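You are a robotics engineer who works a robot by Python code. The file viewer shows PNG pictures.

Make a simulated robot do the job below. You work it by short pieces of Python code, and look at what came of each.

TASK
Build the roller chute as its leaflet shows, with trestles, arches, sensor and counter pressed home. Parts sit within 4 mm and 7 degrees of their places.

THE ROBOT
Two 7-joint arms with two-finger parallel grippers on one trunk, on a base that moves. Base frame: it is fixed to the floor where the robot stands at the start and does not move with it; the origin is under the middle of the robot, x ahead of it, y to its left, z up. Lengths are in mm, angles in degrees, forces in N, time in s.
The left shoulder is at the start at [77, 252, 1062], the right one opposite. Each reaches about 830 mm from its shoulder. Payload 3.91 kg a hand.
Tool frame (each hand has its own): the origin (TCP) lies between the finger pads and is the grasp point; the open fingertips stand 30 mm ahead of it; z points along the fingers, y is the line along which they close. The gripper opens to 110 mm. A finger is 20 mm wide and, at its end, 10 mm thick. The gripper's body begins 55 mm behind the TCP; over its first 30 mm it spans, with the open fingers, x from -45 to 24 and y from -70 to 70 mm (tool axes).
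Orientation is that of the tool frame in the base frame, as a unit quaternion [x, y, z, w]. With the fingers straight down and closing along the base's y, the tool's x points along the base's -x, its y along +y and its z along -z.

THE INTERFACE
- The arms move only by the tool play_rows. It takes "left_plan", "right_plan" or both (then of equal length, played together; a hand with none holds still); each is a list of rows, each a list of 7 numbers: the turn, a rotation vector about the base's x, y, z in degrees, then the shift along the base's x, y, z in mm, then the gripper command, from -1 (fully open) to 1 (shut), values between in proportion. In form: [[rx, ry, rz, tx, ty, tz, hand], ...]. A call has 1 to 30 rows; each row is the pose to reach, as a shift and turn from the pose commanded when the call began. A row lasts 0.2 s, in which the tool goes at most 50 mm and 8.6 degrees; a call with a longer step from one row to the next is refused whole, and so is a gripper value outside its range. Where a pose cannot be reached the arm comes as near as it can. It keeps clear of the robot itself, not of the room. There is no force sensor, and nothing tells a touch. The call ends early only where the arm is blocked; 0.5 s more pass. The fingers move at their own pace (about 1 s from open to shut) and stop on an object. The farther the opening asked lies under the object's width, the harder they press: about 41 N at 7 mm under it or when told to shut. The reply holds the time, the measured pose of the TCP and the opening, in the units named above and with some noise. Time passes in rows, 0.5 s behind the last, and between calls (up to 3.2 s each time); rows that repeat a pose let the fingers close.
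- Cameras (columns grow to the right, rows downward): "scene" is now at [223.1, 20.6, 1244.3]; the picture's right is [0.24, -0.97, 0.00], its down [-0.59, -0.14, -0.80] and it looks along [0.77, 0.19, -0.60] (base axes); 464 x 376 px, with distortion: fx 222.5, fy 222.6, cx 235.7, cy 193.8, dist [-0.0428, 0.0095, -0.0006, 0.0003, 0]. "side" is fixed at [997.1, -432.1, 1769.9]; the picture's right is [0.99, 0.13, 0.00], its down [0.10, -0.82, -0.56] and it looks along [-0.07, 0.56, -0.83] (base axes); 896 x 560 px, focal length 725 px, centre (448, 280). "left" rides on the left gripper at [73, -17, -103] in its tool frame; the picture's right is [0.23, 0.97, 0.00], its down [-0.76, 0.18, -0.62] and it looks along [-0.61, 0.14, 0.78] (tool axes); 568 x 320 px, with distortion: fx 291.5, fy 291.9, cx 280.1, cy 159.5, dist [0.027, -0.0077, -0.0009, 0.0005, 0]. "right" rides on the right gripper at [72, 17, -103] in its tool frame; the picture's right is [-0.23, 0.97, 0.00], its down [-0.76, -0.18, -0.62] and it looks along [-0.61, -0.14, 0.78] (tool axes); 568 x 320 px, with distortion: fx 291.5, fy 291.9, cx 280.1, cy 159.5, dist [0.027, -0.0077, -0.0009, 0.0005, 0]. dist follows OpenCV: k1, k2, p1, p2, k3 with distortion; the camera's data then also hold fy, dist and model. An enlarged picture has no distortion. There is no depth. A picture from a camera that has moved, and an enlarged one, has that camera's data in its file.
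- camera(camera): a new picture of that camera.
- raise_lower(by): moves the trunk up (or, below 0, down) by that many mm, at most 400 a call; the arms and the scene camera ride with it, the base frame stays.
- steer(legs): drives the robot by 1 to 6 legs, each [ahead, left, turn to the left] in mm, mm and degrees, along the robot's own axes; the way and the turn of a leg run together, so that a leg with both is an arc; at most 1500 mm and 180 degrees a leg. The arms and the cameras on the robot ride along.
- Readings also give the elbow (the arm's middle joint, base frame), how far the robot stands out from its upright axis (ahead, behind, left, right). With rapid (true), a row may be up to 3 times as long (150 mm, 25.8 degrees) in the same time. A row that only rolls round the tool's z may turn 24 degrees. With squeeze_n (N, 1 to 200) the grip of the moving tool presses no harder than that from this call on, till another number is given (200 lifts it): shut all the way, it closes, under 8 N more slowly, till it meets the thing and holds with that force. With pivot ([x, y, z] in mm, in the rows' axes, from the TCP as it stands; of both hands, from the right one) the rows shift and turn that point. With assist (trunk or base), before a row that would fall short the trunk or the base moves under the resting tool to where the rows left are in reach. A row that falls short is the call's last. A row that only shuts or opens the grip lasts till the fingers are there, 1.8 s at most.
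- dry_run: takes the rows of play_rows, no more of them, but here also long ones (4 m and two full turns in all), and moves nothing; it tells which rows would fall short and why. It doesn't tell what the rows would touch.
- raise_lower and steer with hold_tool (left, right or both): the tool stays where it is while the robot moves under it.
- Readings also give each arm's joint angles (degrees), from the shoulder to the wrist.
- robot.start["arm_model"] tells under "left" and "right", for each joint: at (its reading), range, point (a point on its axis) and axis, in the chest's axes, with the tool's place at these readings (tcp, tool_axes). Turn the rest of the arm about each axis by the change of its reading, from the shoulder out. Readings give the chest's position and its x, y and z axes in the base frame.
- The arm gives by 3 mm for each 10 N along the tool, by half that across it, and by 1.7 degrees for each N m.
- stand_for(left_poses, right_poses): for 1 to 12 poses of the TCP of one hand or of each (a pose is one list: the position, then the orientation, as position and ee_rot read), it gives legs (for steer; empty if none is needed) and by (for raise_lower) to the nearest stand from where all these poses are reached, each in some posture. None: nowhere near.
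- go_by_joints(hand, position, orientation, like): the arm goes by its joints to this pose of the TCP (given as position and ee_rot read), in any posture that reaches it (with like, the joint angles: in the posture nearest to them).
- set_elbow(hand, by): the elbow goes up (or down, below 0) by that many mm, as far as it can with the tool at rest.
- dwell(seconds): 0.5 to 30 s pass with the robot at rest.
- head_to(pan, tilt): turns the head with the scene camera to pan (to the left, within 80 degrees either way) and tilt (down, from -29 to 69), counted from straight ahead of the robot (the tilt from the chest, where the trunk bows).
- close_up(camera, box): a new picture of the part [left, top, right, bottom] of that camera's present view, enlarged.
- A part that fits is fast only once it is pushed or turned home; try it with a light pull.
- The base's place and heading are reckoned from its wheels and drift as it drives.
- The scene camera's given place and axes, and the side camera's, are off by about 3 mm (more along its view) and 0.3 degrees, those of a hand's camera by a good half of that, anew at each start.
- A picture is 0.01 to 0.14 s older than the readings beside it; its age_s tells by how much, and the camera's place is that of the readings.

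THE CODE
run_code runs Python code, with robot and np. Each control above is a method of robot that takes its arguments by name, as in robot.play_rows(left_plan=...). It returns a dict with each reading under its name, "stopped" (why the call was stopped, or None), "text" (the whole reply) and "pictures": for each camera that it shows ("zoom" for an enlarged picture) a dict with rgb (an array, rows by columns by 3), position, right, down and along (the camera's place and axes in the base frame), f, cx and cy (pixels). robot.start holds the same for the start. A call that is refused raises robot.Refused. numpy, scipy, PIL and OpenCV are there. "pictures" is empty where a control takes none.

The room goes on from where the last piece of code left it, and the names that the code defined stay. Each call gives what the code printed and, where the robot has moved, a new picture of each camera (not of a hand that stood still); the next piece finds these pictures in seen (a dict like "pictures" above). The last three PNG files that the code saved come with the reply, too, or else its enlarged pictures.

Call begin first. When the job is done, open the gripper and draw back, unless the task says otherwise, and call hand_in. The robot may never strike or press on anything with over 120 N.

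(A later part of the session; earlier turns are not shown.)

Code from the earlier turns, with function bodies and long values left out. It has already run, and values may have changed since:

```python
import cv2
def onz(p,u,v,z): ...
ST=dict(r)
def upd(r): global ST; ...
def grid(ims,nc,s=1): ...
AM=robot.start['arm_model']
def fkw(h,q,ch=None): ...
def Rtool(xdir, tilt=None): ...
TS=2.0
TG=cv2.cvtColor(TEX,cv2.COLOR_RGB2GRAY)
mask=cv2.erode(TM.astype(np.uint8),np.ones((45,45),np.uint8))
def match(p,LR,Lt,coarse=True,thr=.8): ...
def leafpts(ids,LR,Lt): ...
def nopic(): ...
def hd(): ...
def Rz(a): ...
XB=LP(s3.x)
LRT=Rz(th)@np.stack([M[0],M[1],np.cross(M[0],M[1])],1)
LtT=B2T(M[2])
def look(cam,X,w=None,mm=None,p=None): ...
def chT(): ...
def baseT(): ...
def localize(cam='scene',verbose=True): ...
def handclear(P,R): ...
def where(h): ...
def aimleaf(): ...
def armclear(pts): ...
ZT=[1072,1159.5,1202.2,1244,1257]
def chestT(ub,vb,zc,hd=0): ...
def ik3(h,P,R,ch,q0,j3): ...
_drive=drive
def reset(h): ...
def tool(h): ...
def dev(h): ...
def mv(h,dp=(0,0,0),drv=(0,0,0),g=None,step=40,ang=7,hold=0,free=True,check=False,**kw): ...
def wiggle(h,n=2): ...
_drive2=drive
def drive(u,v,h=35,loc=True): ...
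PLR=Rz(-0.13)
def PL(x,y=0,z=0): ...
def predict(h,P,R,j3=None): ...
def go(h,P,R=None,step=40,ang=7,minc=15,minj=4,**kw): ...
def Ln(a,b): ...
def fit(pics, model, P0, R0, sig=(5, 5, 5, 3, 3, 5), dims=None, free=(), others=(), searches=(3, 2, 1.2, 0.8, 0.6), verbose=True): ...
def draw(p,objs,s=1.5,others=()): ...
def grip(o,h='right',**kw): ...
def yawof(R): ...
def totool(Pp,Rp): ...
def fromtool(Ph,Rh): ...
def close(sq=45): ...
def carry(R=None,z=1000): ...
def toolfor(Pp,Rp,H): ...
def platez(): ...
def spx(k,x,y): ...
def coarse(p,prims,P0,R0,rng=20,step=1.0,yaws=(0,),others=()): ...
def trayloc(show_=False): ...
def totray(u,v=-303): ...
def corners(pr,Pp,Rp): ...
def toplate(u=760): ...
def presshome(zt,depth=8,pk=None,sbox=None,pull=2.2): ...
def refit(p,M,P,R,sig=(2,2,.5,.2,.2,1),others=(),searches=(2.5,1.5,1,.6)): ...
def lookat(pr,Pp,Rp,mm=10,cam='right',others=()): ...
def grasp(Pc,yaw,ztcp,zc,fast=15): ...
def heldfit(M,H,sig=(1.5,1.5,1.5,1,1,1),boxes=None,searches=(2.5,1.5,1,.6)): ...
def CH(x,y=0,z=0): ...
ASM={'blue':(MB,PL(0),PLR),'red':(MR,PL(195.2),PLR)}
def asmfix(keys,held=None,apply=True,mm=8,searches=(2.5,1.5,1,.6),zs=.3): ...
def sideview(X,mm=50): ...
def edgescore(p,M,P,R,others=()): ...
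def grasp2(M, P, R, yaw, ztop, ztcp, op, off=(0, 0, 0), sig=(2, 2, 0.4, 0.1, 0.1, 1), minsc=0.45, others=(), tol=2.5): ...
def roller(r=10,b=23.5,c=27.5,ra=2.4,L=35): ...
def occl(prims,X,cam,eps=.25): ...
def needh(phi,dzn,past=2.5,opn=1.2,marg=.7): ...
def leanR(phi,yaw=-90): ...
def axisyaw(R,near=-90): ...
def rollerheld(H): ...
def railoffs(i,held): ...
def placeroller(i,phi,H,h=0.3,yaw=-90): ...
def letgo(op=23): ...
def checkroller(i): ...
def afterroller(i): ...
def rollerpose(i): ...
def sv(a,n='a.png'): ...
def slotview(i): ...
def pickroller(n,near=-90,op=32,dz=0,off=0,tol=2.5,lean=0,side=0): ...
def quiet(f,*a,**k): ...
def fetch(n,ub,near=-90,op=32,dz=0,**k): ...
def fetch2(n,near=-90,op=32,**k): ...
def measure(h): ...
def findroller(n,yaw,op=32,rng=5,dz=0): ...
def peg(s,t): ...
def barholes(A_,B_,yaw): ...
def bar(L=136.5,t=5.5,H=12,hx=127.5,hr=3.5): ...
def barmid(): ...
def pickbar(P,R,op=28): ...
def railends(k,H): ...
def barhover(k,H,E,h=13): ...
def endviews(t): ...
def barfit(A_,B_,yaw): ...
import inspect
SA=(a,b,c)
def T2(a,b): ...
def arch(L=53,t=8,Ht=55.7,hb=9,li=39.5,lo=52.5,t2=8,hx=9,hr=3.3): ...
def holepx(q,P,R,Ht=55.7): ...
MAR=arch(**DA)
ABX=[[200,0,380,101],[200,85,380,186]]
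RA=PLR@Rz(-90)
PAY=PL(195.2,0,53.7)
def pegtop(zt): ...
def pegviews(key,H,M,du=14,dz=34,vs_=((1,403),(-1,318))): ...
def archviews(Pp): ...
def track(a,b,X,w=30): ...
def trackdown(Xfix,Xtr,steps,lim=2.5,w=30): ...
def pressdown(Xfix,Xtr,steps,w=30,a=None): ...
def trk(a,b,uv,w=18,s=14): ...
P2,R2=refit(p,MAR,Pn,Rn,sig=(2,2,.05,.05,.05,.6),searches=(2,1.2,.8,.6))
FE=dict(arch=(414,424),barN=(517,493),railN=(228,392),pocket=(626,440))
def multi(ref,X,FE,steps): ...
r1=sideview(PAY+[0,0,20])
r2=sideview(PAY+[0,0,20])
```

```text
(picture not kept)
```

```python
mv('right',[0,0,-1],free=False);grip(34);mv('right',[0,0,28],step=8);mv('right',[0,0,35]);grip(100)
ASM['archY']=(MAR,P2.copy(),Rz(-90.3));print(P2)
XP=PL(275,0,0);Rt=Rtool(-90);pk=[]
go('right',[915,345,995],Rt);go('right',[925,345,950],Rt,step=15);wiggle('right',2);pk.append(look('right',XP,w=200))
go('right',[925,345,985],Rt);go('right',[925,350,985],Rtool(0));print(predict('right',[880,352,970],Rtool(0)))
go('right',[890,352,972],Rtool(0));wiggle('right',2);pk.append(look('right',XP,w=200))
sv(grid([q['rgb'] for q in pk],2),'a.png');where('right');nopic()
```

```text
[828.64 335.2  869.32]
(array([ 101.92,   58.36, -116.9 ,   80.74,   96.86,  -68.72,  -34.64]), np.float64(87.35813186041042), np.float64(30.099999999999994), np.float64(5.221742827303321e-13))
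right [890.56 352.51 972.2 ] ypr [0.2, -0.07, 0.11] open 99.8 q [104, 60, -118, 82, 97, -69, -36] elb [1108.  161. 1270.] clr 103
at 2188 s; pictures: scene, right, side, a.png, n.png
```

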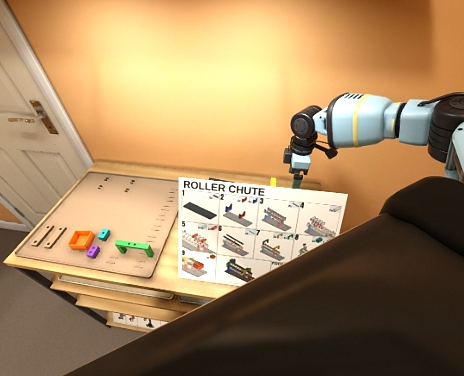

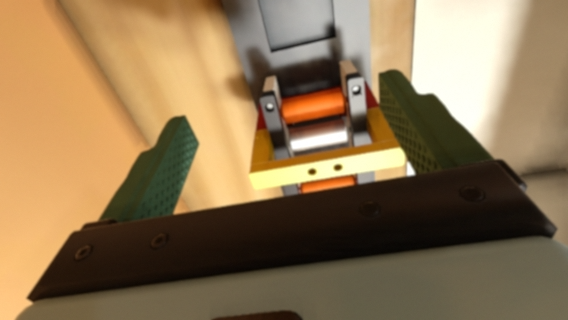

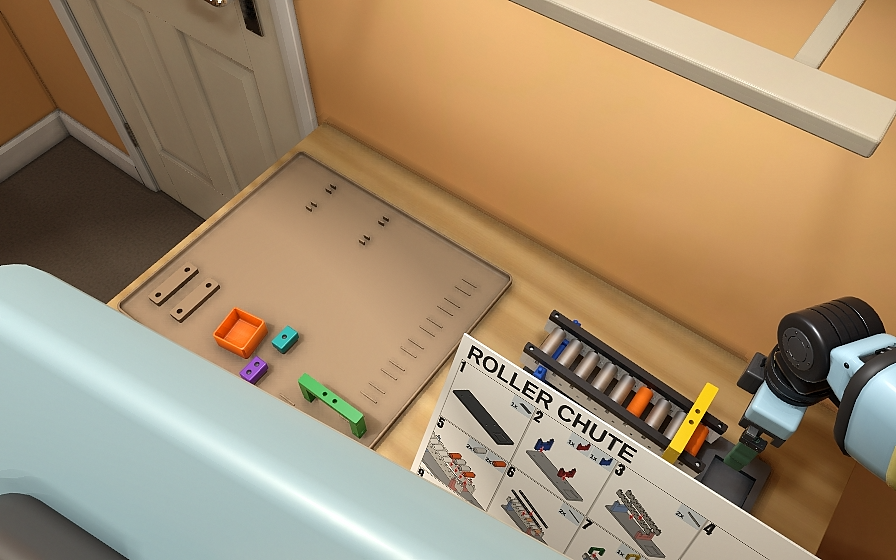

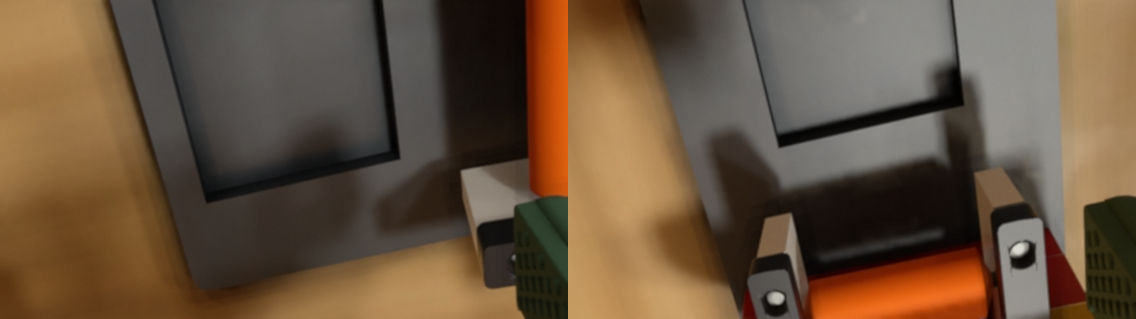

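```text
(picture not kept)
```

```python
for q,pts in zip(pk,[[(207,203),(399,158)],[(778-568,147),(963-568,105)]]):
    for uv in pts: print(onz(q,*uv,811.9))
def pocket(a=29.5,b=29.5): return [Ln((-a,-b,0),(a,-b,0)),Ln((a,-b,0),(a,b,0)),Ln((a,b,0),(-a,b,0)),Ln((-a,b,0),(-a,-b,0))]
Pk,Rk,Dk=fit(pk,pocket,PL(275,0,0),PLR,sig=(3,2,.05,.02,.02,.3),dims=dict(a=29.5,b=29.5),free=['a','b'],searches=(3,2,1.2,.8,.6));print(Pk,yawof(Rk),PLR.T@(Pk-PL(0,0,0)))
sd=sideview(PL(275,0,0))
sv(grid([draw(q,[(pocket(**Dk),Pk,Rk)],1) for q in pk],2),'a.png');sv(draw(sd,[(pocket(**Dk),Pk,Rk)],1),'a2.png');nopic()
```

```text
[938.15 364.75 811.9 ]
[879.8  364.54 811.9 ]
[880.67 363.87 811.9 ]
[880.25 305.18 811.9 ]
fit dx [ 1.29  0.34  0.   -0.   -0.   -0.03] n 99 of 139 med 0.03 sd [0.05 0.06 0.05 0.02 0.02 0.12] {'a': 28.91, 'b': 29.88}
[909.49 334.81 811.9 ] -0.15839729573568226 [276.29   0.34   0.  ]
at 2188 s; pictures: a.png, a2.png, n.png
```

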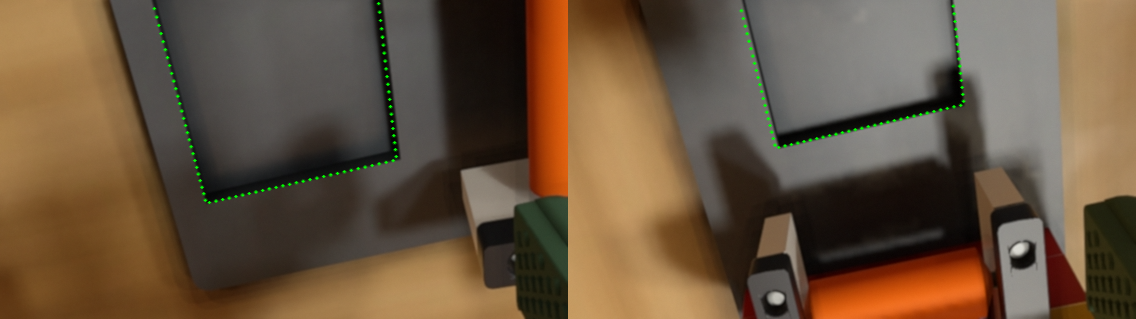

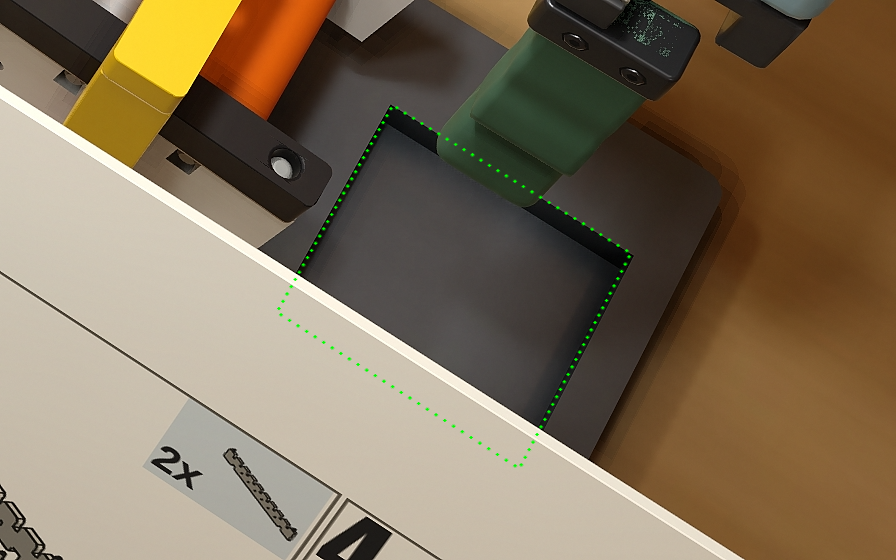

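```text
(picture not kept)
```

```python
PK=np.array([909.4,334.7,811.9])
b=SA[1];h1=onz(b,391,196,859);h2=onz(b,450,239,859);print(h1,h2,(h1+h2)/2,np.degrees(np.arctan2(*(h2-h1)[1::-1])))
PG,RG,_=fit([b],MAR,np.r_[((h1+h2)/2)[:2],804.5],Rz(np.degrees(np.arctan2(*(h2-h1)[1::-1]))),sig=(3,3,1,.05,.05,3));print(PG,yawof(RG))
c=SA[2]
for nm,pts,z in[('teal',[(596,178),(654,218),(557,318),(496,274)],828),('purple',[(408,361),(469,405),(367,506),(305,462)],828),('bin',[(278,66),(452,142),(327,322),(145,233)],832)]:
    X=np.array([onz(c,*uv,z) for uv in pts]);print(nm,X[:,:2].round(1).tolist(),X.mean(0))
```

```text
[409.37 100.46 859.  ] [427.39 100.48 859.  ] [418.38 100.47 859.  ] 0.0776763030962196
fit dx [ 0.33 -0.14  0.74 -0.02 -0.02  0.17] n 323 of 334 med 0.12 sd [0.32 0.2  0.74 0.05 0.05 0.05] {}
[418.71 100.34 805.24] 0.24345533582936674
teal [[276.4, 159.7], [296.2, 159.9], [296.5, 124.9], [275.7, 124.8]] [286.2  142.34 828.  ]
purple [[275.5, 94.4], [296.1, 94.6], [295.6, 60.5], [275.1, 60.0]] [285.59  77.39 828.  ]
bin [[190.5, 134.3], [242.2, 144.5], [254.0, 89.3], [199.5, 80.1]] [221.54 112.08 832.  ]
at 2188 s; pictures: none, as the robot has not moved
```

```python
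lo,hi=np.array(AM['right']['range']).T;print(lo,hi,chT()[0],baseT(),ZT)
q0=np.array(ST['right_joint angles'])
def standeval(ub,vb,poses,j3=-120):
    out=[]
    ch=chestT(ub,vb,1263,35)
    for P,R in poses:
        q,e=ik3('right',np.array(P,float),R,ch,q0,j3);pts=fkw('right',q,ch)[2]
        out.append('e%.0f c%.0f h%.0f jm%.0f %s'%(e,armclear(pts),handclear(np.array(P,float),R),np.minimum(q-lo,hi-q).min(),q.round().astype(int).tolist()))
    print(ub,vb,' | '.join(out))
for ub,vb in[(120,-470),(200,-470),(260,-470),(200,-400),(300,-520),(150,-400)]:
    standeval(ub,vb,[([422,100,869],Rtool(0)),([422,100,1000],Rtool(0)),([286,100,850],Rtool(-90))])
```

```text
[ -66.  -23. -147.    2. -164. -115. -172.] [170. 147. 147. 144. 164. 115. 172.] [ 796.1  -312.87 1262.6 ] [ 784.99 -296.4    35.13] [1072, 1159.5, 1202.2, 1244, 1257]
120 -470 e0 c111 h49 jm27 [93, 89, -120, 96, 85, -54, -46] | e0 c161 h75 jm27 [120, 100, -120, 106, 84, -82, -48] | e0 c178 h214 jm27 [91, 71, -120, 97, 82, -53, 65]
200 -470 e0 c97 h49 jm27 [93, 80, -120, 99, 82, -55, -33] | e0 c150 h75 jm27 [116, 89, -120, 109, 86, -78, -35] | e0 c164 h214 jm27 [92, 59, -120, 94, 83, -54, 73]
260 -470 e0 c88 h49 jm27 [94, 72, -120, 99, 82, -56, -25] | e0 c144 h75 jm27 [115, 80, -120, 109, 88, -75, -26] | e0 c154 h214 jm27 [92, 50, -120, 89, 86, -55, 76]
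200 -400 e0 c84 h49 jm27 [91, 86, -120, 114, 72, -56, -22] | e0 c138 h75 jm20 [117, 98, -120, 124, 81, -82, -27] | e0 c123 h214 jm27 [90, 63, -120, 108, 72, -56, 87]
300 -520 e0 c94 h49 jm27 [94, 62, -120, 85, 91, -56, -31] | e0 c150 h75 jm27 [113, 69, -120, 95, 94, -73, -30] | e0 c175 h214 jm27 [92, 40, -120, 71, 97, -56, 65]
150 -400 e0 c94 h49 jm27 [90, 93, -120, 113, 73, -55, -30] | e0 c145 h75 jm21 [120, 106, -120, 123, 80, -85, -37] | e0 c139 h214 jm27 [89, 71, -120, 111, 71, -55, 82]
at 2188 s; pictures: none, as the robot has not moved
```

```python
carry(Rtool(0)); go('right',tool('right')[0],Rtool(-90)); grip(70); totray(200)
drive(200,-480,35,loc=False);where('right');print(baseT())
go('right',[330,110,985],Rtool(-45));go('right',[410,105,960],Rtool(0));wiggle('right',2);where('right')
p=lookat(MAR,PG,RG,25);P,R=coarse(p,MAR,np.r_[PG[:2],803.5],RG,12,1.0,(-1.5,0,1.5));P,R=refit(p,MAR,P,R,sig=(2,2,.2,.05,.05,1));print(P-PG)
sv(draw(p,[(MAR,P,R)],1.5),'a.png');nopic()
```

```text
coarse 0.33 (next 0.22) [12.  0.] 0
fit dx [ 0.07 -0.6  -0.01  0.   -0.   -0.23] n 191 of 239 med 0.20 sd [0.28 0.28 0.05 0.02 0.02 0.04] {}
trayloc [12.07 -0.6 ] 0.23 base [ 204.37 -300.24   35.16]
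right [ 216.02  153.89 1000.64] ypr [-90.39, 0.33, -0.59] open 69.4 q [107, 49, -119, 81, 100, -70, 63] elb [ 463.   -6. 1289.] clr 203
[ 199.02 -478.25   34.56]
large innovation [1.3  0.6  4.88]
right [409.6  104.83 960.43] ypr [0.05, -0.24, 0.47] open 69.4 q [107, 81, -121, 102, 87, -70, -34] elb [ 627.  -85. 1259.] clr 137
coarse 0.73 (next 0.57) [2. 2.] 0
fit dx [-0.06 -0.27 -0.04  0.01  0.   -0.32] n 187 of 192 med 0.12 sd [0.12 0.07 0.19 0.05 0.05 0.08] {}
[420.65 102.07 803.46] yaw -0.08
[ 1.94  1.73 -1.78]
at 2220 s; pictures: scene, right, left, side, a.png, n.png
```

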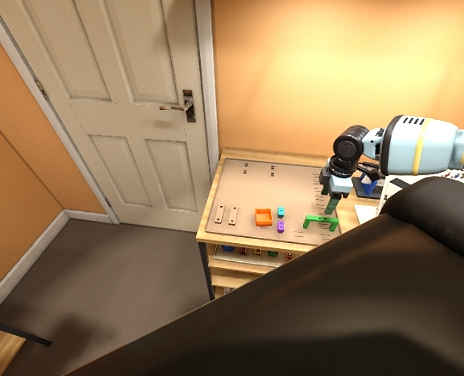

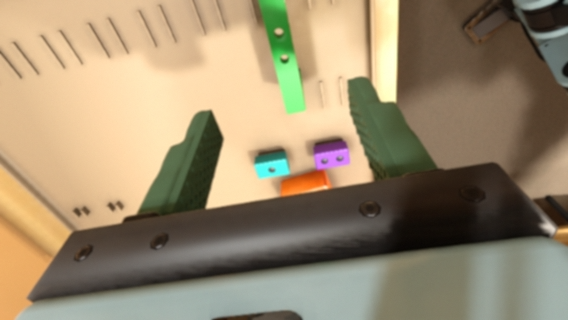

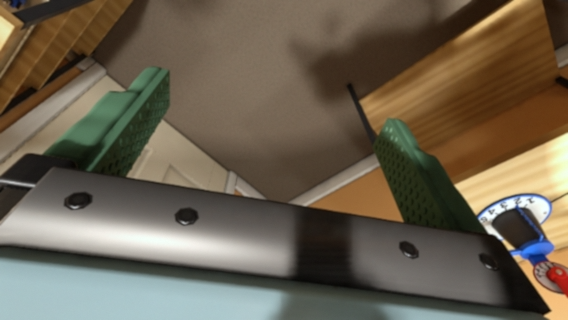

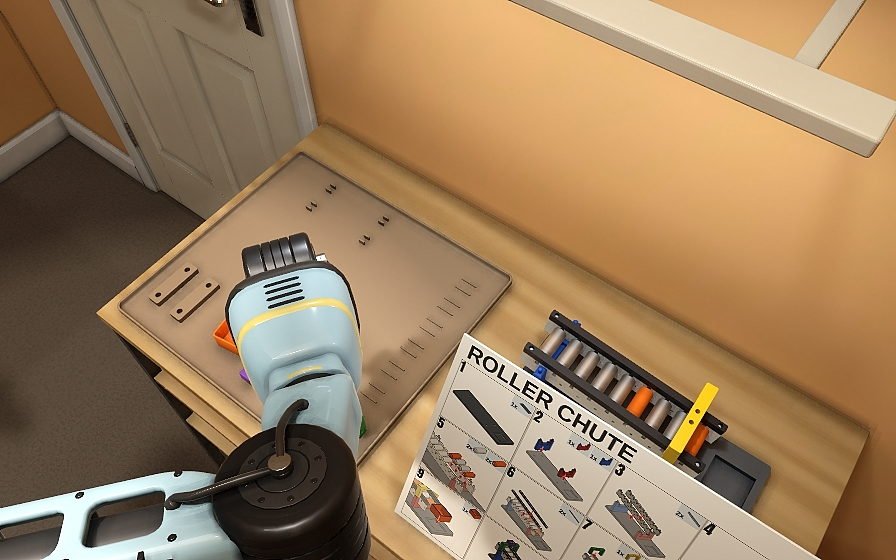

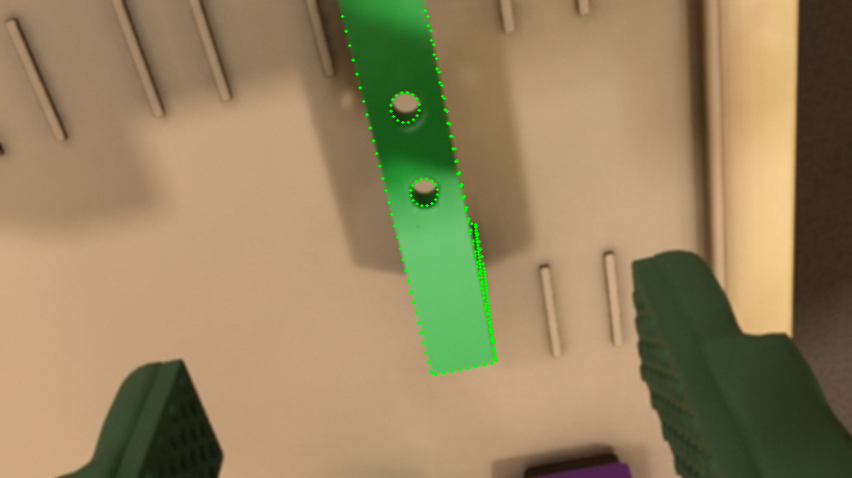

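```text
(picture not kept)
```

```python
def pickarch(P,R,yaw):
    Pn,Rn=grasp2(MAR,P,R,yaw,857.5,869,36,off=(3,0,0),sig=(2,2,.2,.05,.05,.6))
    wiggle('right',2)
    p=lookat(MAR,Pn,Rn,5);P2,R2=refit(p,MAR,Pn,Rn,sig=(2,2,.2,.05,.05,.6),searches=(2,1.2,.8,.6));H=totool(P2,R2);print(H[0],dev('right'))
    if abs(H[0][1]-.8)>2.5: raise RuntimeError('off centre')
    close(20);close(200);H=(np.array([H[0][0],.8,H[0][2]]),H[1])
    mv('right',[0,0,8],step=3);mv('right',[0,0,70],step=20)
    H,ph=heldfit(MAR,H,sig=(1.5,1,.5,.5,.3,.5),boxes=ABX,searches=(2,1.2,.8,.6))
    sv(grid([draw(q,[(MAR,*H)],1) for q in ph],2),'a.png');where('right');return H
H=pickarch(P,R,0);nopic()
```

```text
fit dx [-0.87 -0.23 -0.11  0.03 -0.01  0.08] n 262 of 269 med 0.17 sd [0.12 0.05 0.16 0.05 0.05 0.06] {}
[419.78 101.84 803.35] yaw 0.00
hover check shift [-0.87 -0.23 -0.11] score 0.99
4.7:(-0.1 -0.5 -0.2|-0.1 0.1) 2.3:(-0.1 1.0 -0.8|-0.0 -0.0) 0.0:(0.4 0.2 -0.3|0.1 0.1)
7.5:(0.0 -0.1 0.2|0.1 0.2) 1.5:(0.5 -0.4 -0.1|0.0 0.1) 0.0:(0.8 -0.9 -0.0|0.1 0.0)
fit dx [ 0.48  0.1   0.02  0.03 -0.02 -0.22] n 207 of 250 med 0.16 sd [0.12 0.05 0.17 0.05 0.05 0.07] {}
[420.26 101.93 803.37] yaw -0.22
[-3.    0.12 65.46] (array([-0.07, -0.33, -0.69]), array([ 0.01,  0.04, -0.04]))
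closed: opening 15.2 dev [-0.11 -0.3  -0.7 ] [ 0.    0.04 -0.04]
closed: opening 14.8 dev [-0.11 -0.3  -0.7 ] [ 0.01  0.04 -0.04]
held before [-3.    0.8  65.46]
fit dx [-0.27  0.6   0.09  0.6  -0.03  0.07] n 163 of 172 med 0.06 sd [0.19 0.14 0.23 0.13 0.19 0.12] {}
held [-3.26  0.2  65.38] [[1.0, 0.0019, -0.0021], [0.0019, -0.9999, 0.0112], [-0.0021, -0.0112, -0.9999]]
right [423.46 102.2  946.84] ypr [-0.04, 0.11, -0.04] open 14.8 q [102, 83, -117, 101, 86, -68, -36] elb [ 634.  -92. 1253.] clr 127
at 2243 s; pictures: scene, right, side, a.png, n.png
```

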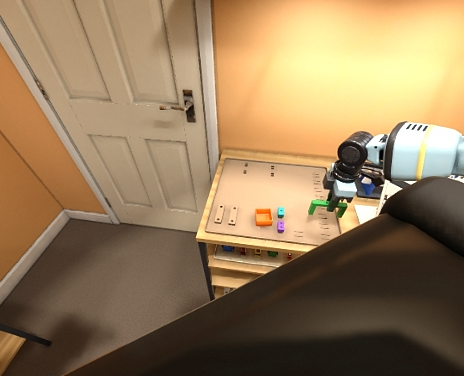

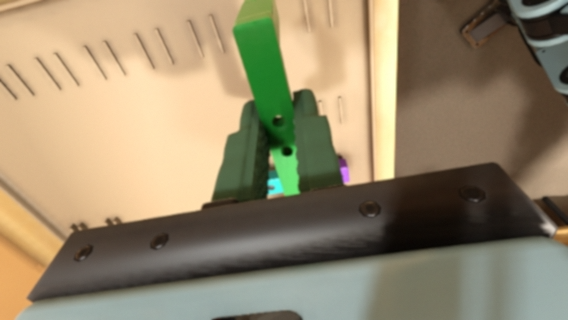

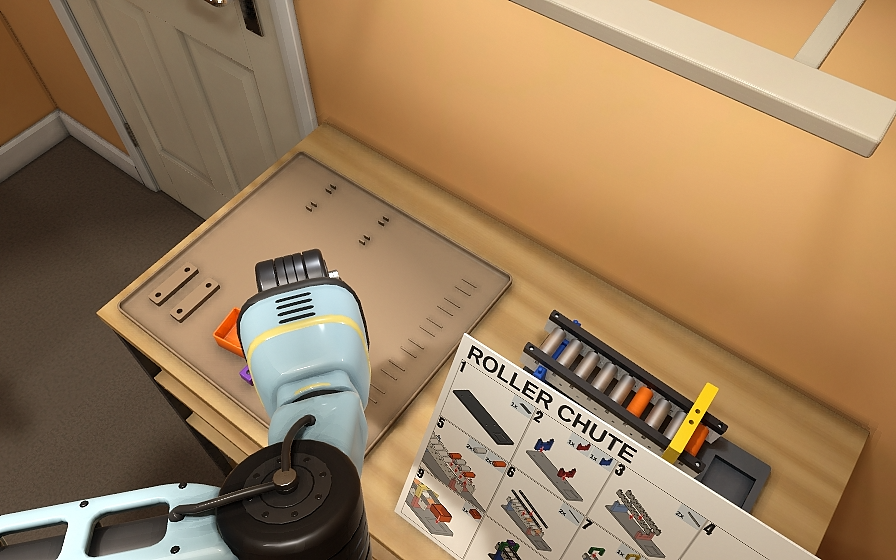

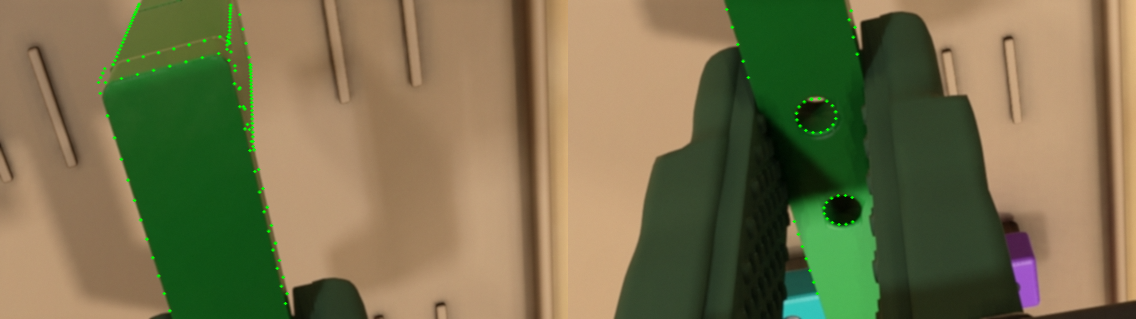

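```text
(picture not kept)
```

```python
def backfromtray():
    P,R=tool('right');go('right',[P[0],P[1],1005]);b=baseT();go('right',[b[0]+15,b[1]+637,1005],Rtool(-90));drive(b[0],-303,35,loc=False)
backfromtray();carry(Rtool(-90),z=1015);go('right',[tool('right')[0][0],335,1015]);toplate(640);where('right')
PAG=PL(0,0,75.2);Pt,Rt=toolfor(PAG+[0,0,3.5],RA,H);print(Pt)
for dv,dz in((0,0),(0,34),(-14,34),(72,34)): print(predict('right',Pt+[14*(dz>0),dv,dz],Rt))
```

```text
large innovation [0.02 1.42 4.44]
Traceback (most recent call last):
  File "code39", line 15, in drive
    _drive(u,v,h,loc)
    ~~~~~~^^^^^^^^^^^
  File "code29", line 91, in drive
    if loc: aimleaf();localize()
                      ~~~~~~~~^^
  File "code29", line 43, in localize
    p=pic(cam,[a[0],a[1],b[0],b[1]]);ids,uv=match(p,LRT,LtT,thr=.75)
                                            ~~~~~^^^^^^^^^^^^^^^^^^^
  File "code17", line 25, in match
    for i,(x,y) in enumerate(FE):
          ^^^^^
ValueError: too many values to unpack (expected 2)
at 2271 s; pictures: scene, right, left, side, 5935_zoom.png
```

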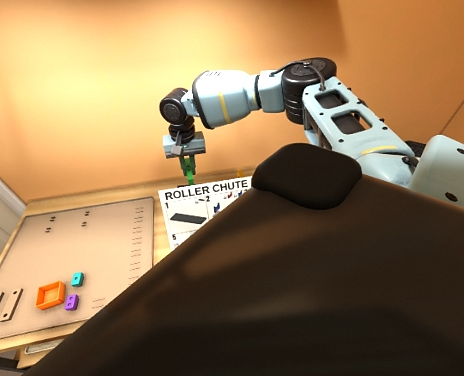

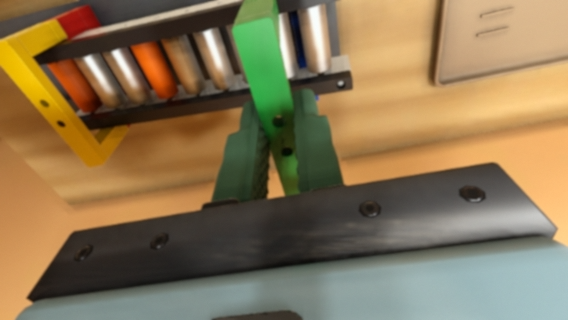

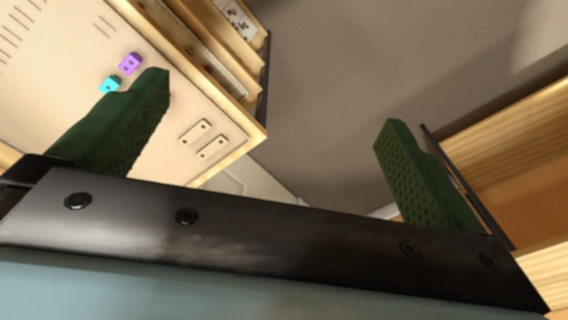

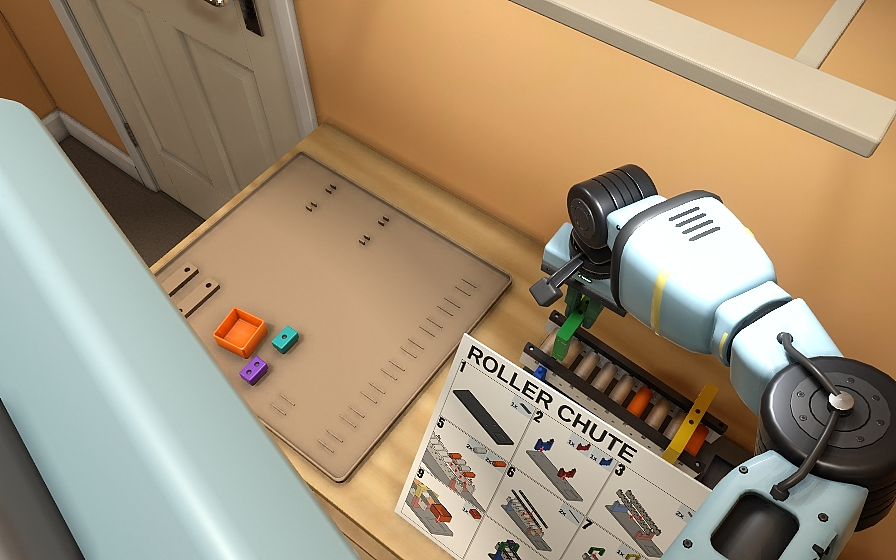

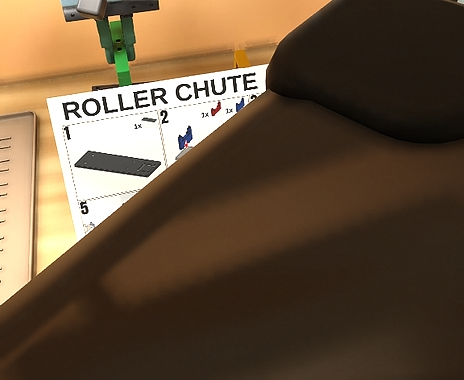

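```python
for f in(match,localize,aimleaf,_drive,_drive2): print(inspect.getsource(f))
import dis,types
mine='J E SA DA RA PK PG RG XT XP XY PY RY D0 r0 r1 r2 v1 v2 vs a b c lo hi q0 h1 h2 pk sd hp track trk multi arch pocket T2 best FE P R H n p q X Pt Rt oth ims ok zs s0 a0 j1 j2 Hh P2 R2 Pn Rn Pq Rq Pk Rk Dk ABX MAR PAY PA2 V o'.split()
def gl(co):
    s={i.argval for i in dis.get_instructions(co) if i.opname=='LOAD_GLOBAL'}
    for k in co.co_consts:
        if isinstance(k,types.CodeType): s|=gl(k)
    return s
for k,f in list(globals().items()):
    if isinstance(f,types.FunctionType) and f.__code__.co_filename.startswith('code'):
        u=gl(f.__code__)&set(mine)
        if u: print(k,f.__code__.co_filename,u)
```

```text
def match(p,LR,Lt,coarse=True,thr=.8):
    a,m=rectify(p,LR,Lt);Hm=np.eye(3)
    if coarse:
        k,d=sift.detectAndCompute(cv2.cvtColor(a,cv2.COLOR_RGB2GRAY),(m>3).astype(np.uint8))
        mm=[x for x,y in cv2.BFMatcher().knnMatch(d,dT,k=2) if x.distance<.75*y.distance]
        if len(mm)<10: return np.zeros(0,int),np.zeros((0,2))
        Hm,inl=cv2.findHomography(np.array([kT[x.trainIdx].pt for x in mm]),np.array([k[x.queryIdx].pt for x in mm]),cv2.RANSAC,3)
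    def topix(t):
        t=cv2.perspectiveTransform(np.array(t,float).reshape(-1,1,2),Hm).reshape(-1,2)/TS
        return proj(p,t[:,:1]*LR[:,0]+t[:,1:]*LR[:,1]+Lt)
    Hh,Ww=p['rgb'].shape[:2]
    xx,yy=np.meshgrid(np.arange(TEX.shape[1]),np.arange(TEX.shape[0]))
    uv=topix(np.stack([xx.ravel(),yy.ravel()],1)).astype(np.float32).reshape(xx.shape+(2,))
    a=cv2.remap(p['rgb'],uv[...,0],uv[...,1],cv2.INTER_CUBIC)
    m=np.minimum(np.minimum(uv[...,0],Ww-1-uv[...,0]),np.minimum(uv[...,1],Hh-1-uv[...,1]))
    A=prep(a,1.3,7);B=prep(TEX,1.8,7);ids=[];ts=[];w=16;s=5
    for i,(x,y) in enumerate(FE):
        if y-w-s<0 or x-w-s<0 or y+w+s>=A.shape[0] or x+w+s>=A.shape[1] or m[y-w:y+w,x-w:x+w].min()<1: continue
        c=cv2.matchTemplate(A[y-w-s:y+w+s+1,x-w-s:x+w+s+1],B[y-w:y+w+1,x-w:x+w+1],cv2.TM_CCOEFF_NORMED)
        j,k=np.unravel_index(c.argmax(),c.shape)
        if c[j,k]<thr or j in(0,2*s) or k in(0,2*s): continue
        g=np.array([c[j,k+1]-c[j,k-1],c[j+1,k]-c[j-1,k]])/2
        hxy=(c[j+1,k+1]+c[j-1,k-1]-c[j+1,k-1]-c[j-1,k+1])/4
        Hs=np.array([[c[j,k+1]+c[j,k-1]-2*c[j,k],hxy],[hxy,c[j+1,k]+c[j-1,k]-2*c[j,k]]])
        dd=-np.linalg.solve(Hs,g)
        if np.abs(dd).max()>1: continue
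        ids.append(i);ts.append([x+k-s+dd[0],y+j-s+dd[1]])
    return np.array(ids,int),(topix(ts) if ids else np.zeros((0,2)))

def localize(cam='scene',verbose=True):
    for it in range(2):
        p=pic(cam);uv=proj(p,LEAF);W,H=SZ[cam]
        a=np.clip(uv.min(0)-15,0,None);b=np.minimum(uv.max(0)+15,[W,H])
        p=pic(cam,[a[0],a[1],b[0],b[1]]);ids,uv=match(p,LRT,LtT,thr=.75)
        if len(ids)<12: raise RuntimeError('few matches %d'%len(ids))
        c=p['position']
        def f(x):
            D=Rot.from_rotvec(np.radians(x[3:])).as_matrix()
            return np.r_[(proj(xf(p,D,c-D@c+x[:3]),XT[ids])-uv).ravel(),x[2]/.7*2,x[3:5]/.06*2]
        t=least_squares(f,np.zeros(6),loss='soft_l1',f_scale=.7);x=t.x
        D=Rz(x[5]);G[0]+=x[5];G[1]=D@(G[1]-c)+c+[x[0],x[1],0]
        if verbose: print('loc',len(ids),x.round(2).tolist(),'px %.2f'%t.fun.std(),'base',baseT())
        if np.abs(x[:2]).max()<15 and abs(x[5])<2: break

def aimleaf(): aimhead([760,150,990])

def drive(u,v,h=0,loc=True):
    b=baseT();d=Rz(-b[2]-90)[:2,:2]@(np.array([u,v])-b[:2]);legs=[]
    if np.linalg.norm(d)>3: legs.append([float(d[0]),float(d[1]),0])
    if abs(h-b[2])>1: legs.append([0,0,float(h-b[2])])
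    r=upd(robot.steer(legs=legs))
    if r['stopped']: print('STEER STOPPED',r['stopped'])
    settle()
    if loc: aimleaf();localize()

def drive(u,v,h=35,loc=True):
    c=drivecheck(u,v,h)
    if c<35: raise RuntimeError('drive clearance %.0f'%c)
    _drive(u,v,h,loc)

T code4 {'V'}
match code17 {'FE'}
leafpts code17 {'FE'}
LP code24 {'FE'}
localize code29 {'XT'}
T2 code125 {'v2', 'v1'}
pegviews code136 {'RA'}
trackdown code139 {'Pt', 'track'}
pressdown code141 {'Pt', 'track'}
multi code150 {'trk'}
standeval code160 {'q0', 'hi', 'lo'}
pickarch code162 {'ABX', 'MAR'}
at 2271 s; pictures: none, as the robot has not moved
```

```python
FE=cv2.goodFeaturesToTrack(cv2.GaussianBlur(TG,(0,0),2),160,0.01,26,mask=mask,blockSize=11).reshape(-1,2).round().astype(int)
A_=np.c_[FE/TS,np.ones(len(FE))];M_=np.linalg.lstsq(A_,XB,rcond=None)[0];print(len(FE),np.abs(A_@M_-XB).max())
th_=-np.degrees(np.arctan2(M_[0,1],M_[0,0]));cB_=np.array([210,148.5,1])@M_
XT=XB@Rz(th_).T+np.array([784,119,cB_[2]])-Rz(th_)@cB_
print(np.abs(XT-leafpts(np.arange(len(FE)),LRT,LtT)).max())
reset('left');reset('right')
localize();where('right')
PAG=PL(0,0,75.2);Pt,Rt=toolfor(PAG+[0,0,3.5],RA,H);print(Pt)
for dv,dz in((0,0),(0,34),(-14,34),(72,34)): print(predict('right',Pt+[14*(dz>0),dv,dz],Rt))
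```

```text
160 0.7592891308897691
0.9712788933450156
loc 18 [1.82, 0.98, 0.01, 0.0, -0.0, 0.54] px 0.10 base [ 639.27 -297.68   34.7 ]
right [ 652.04  338.86 1014.93] ypr [-89.75, 0.46, -0.24] open 14.8 q [103, 49, -112, 79, 98, -75, 62] elb [ 903.  172. 1280.] clr 125
[634.12 331.7  955.96]
(array([  96.42,   45.38, -111.5 ,   74.93,   96.11,  -68.76,   63.36]), np.float64(41.12481461012616), np.float64(35.5), np.float64(3.807640105389061e-13))
(array([ 100.51,   48.7 , -111.5 ,   78.72,   96.76,  -72.  ,   63.4 ]), np.float64(37.30256349531152), np.float64(35.499999999999744), np.float64(1.8399031284354976e-12))
(array([ 100.85,   49.97, -111.5 ,   82.7 ,   95.57,  -71.92,   66.27]), np.float64(23.9467570189532), np.float64(35.5), np.float64(2.1471169023047223e-13))
(array([  97.55,   39.36, -111.5 ,   52.93,  103.99,  -73.68,   46.36]), np.float64(108.58413149044708), np.float64(35.5), np.float64(3.7493366927488144e-13))
at 2272 s; pictures: scene, side, 5942_zoom.png
```

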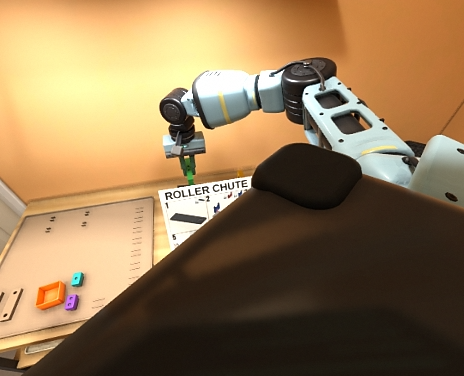

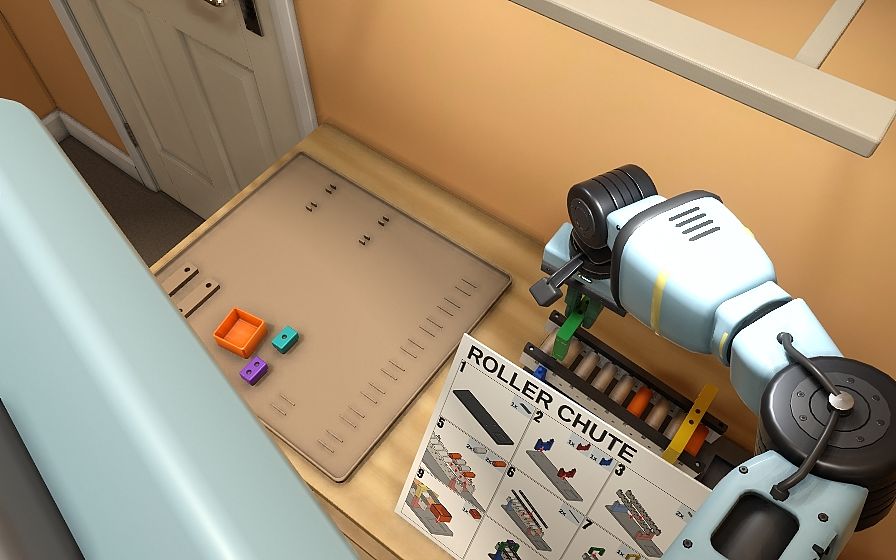

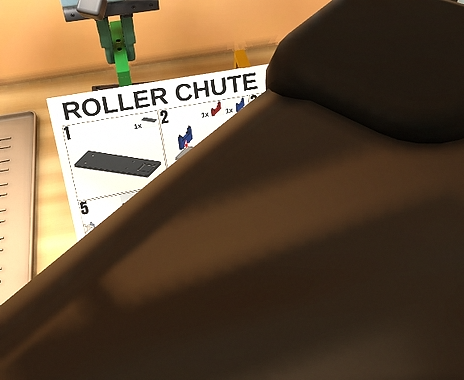

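```python
E,ims=pegviews('blue',H,MAR,dz=37,vs_=((1,403),(-1,320)));where('right');nopic()
```

```text
large innovation [ 0.53 -0.4   7.31]
fit dx [ 0.28  0.93  0.   -0.    0.    0.  ] n 53 of 55 med 0.09 sd [0.08 0.12 0.1  0.02 0.02 0.02] {}
fit dx [ 0.15  0.66 -0.    0.    0.    0.  ] n 48 of 50 med 0.15 sd [0.08 0.15 0.1  0.02 0.02 0.02] {}
[[0.28, 0.93, 0.0], [0.15, 0.66, -0.0]]
right [647.92 320.29 989.71] ypr [-90.15, -0.02, -0.9] open 14.8 q [100, 50, -111, 82, 96, -72, 66] elb [ 907.  172. 1268.] clr 100
at 2295 s; pictures: scene, right, side, a.png, n.png
```

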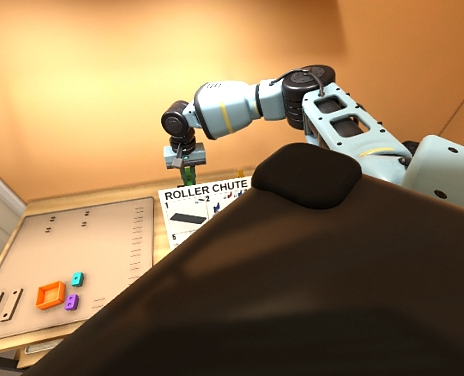

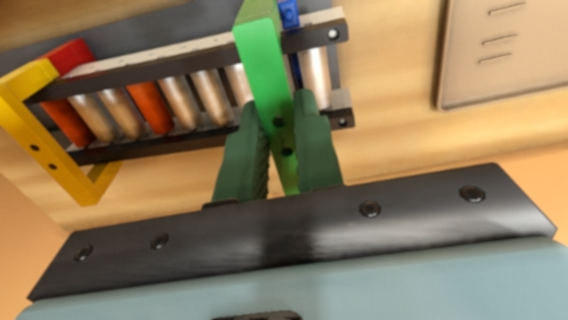

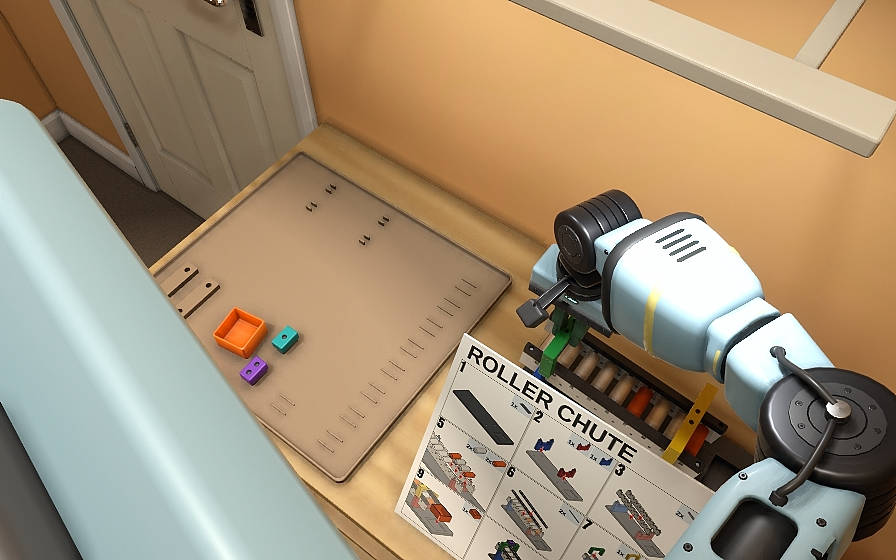

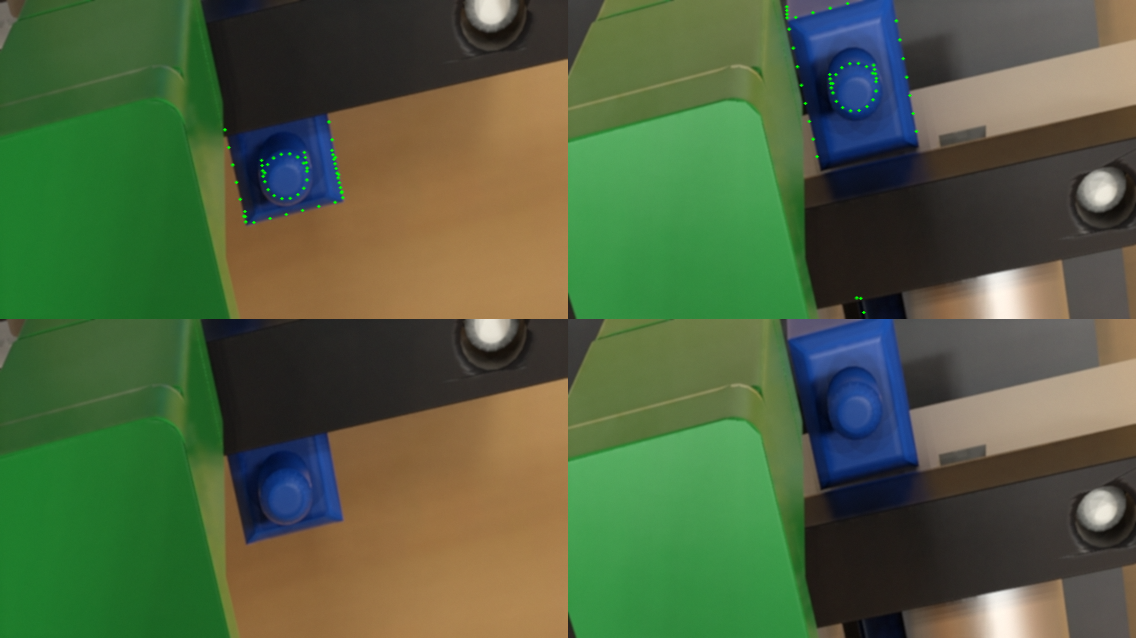

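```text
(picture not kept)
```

```python
Pt,Rt=toolfor(PAG+[.1,.7,3.5],Rz(-.05)@RA,H)
go('right',Pt+[0,0,34],Rt,step=10);go('right',Pt+[0,0,23],Rt,step=5);wiggle('right',2);go('right',Pt+[0,0,20],Rt,step=5);where('right')
Pp,Rp=fromtool(*H)
ok,b=trackdown(PAG+[0,-20,15],Pp+Rp@[53.5,8,54],[-1.5]*5,lim=2)
sv(b['rgb'],'a.png');nopic()
```

```text
right [634.16 332.31 975.95] ypr [-90.09, 0.16, -0.58] open 14.8 q [99, 46, -112, 76, 96, -71, 64] elb [ 884.  175. 1262.] clr 96
18.5 lag 1.40 side -0.63 [0.84 0.99 0.03] [-0.28 -0.07 -0.14]
17.0 lag 1.93 side -0.56 [0.55 0.4  0.73] [-0.33 -0.04 -0.13]
15.5 lag 1.05 side -0.13 [-0.18  0.02 -0.85] [-0.25 -0.07 -0.08]
14.0 lag 1.51 side -0.02 [ 0.66 -0.02  0.26] [-0.37 -0.06 -0.08]
12.5 lag 1.41 side -0.13 [ 0.26  0.77 -0.5 ] [-0.38 -0.04 -0.13]
at 2308 s; pictures: scene, right, side, a.png, n.png
```

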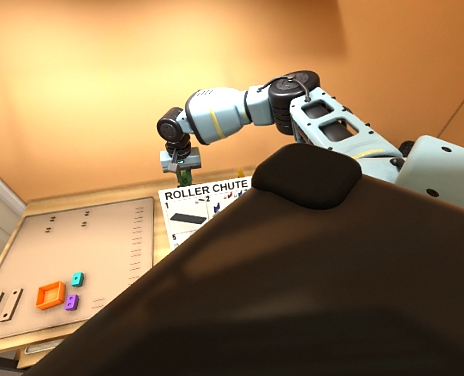

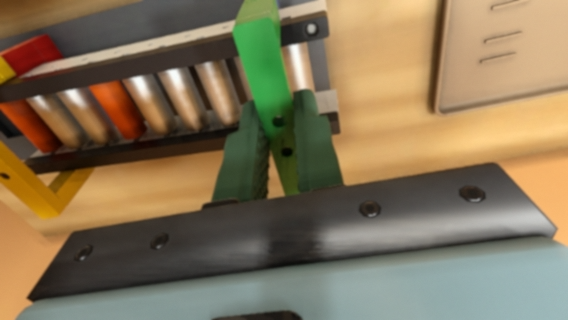

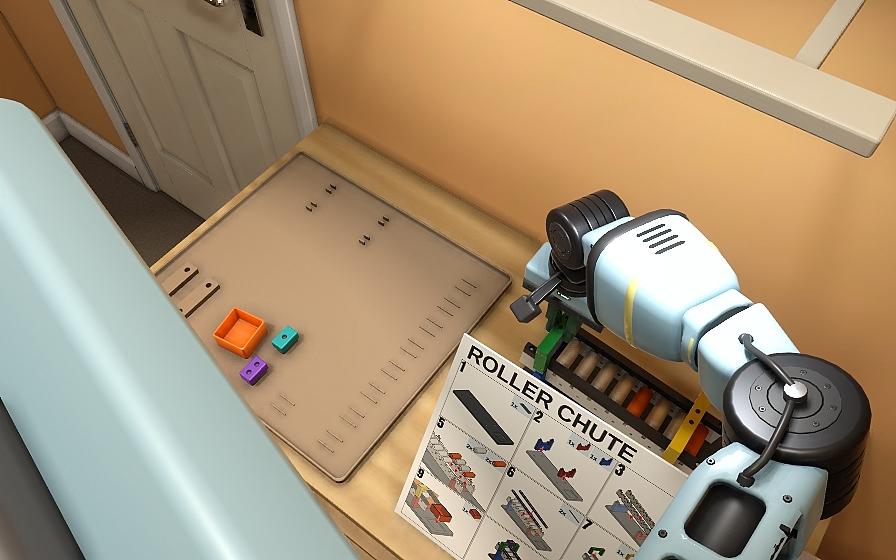

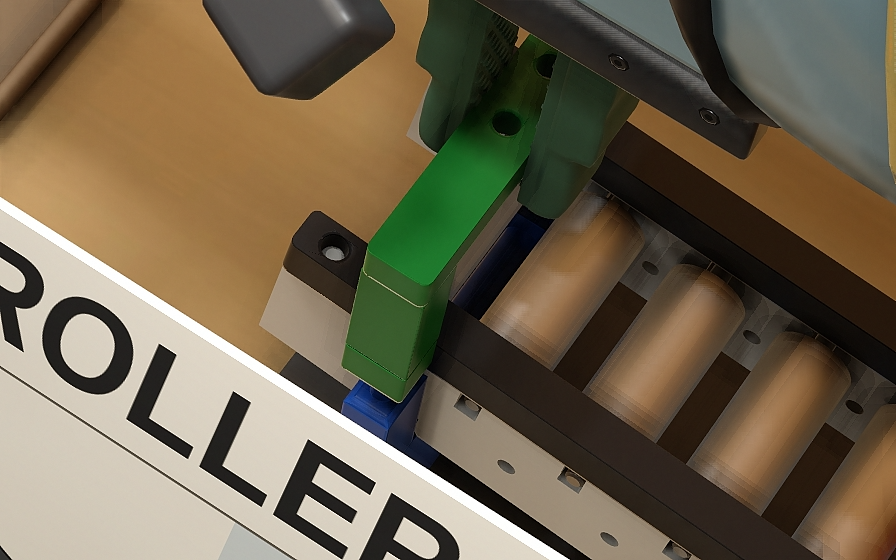

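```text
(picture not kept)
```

```python
Pp,Rp=fromtool(*H)
ok,b=trackdown(PAG+[0,-20,15],Pp+Rp@[53.5,8,54],[-1.5]*10,lim=2)
sv(b['rgb'],'a.png');nopic()
```

```text
11.0 lag 0.42 side 0.14 [ 0.43  0.67 -0.  ] [-0.31 -0.03 -0.12]
9.5 lag -0.14 side 0.06 [ 0.39 -0.31 -0.79] [-0.24 -0.09 -0.06]
8.0 lag 0.31 side 0.18 [ 0.02 -0.02  0.7 ] [-0.32 -0.07 -0.12]
6.5 lag 0.16 side -0.19 [-0.24  0.79 -0.06] [-0.27 -0.15 -0.16]
5.0 lag 0.52 side -0.34 [-0.04  0.38 -0.18] [-0.3  -0.12 -0.11]
3.5 lag 0.33 side -0.47 [ 0.08  0.81 -0.16] [-0.34 -0.03 -0.18]
2.0 lag 0.82 side -0.40 [-0.12  0.19  0.31] [-0.38 -0.   -0.09]
0.5 lag 0.23 side -0.47 [-0.47  0.88 -1.15] [-0.39 -0.02 -0.08]
-1.0 lag 0.82 side -0.51 [0.5 0.3 0.1] [-0.2  -0.28 -0.13]
-2.5 lag 2.19 side -0.36 [0.48 0.17 1.59] [-0.14 -0.27 -0.15]
CONTACT
at 2318 s; pictures: scene, right, side, a.png, n.png
```

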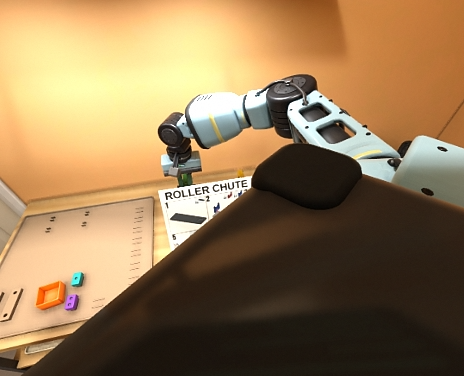

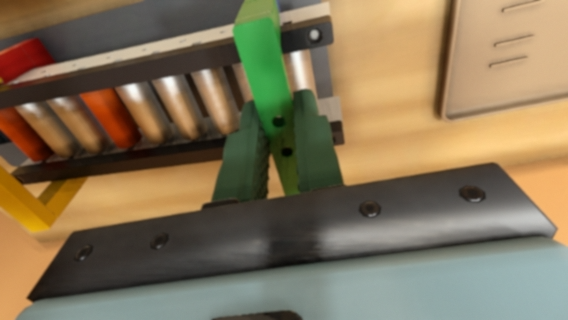

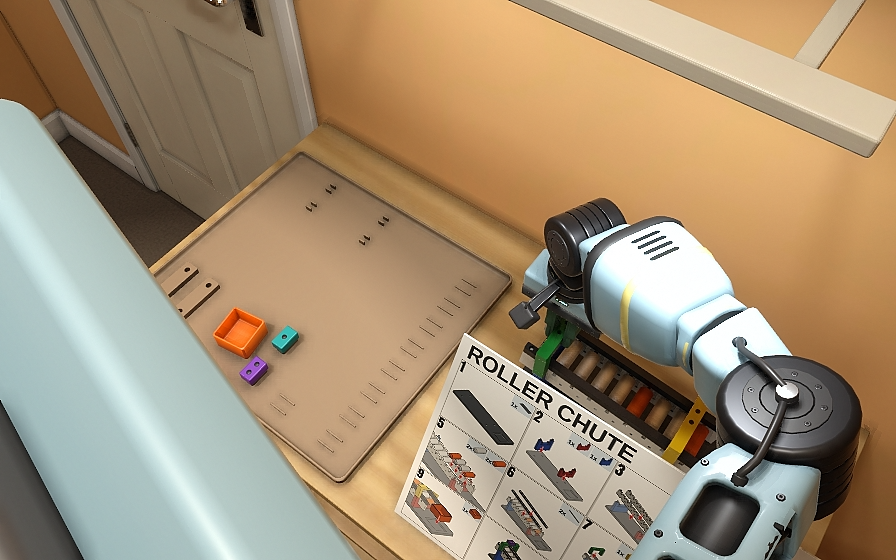

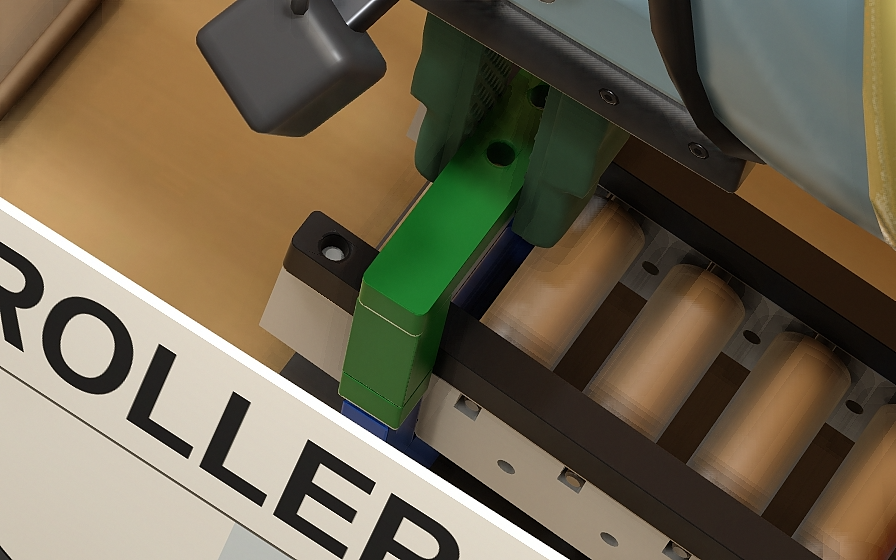

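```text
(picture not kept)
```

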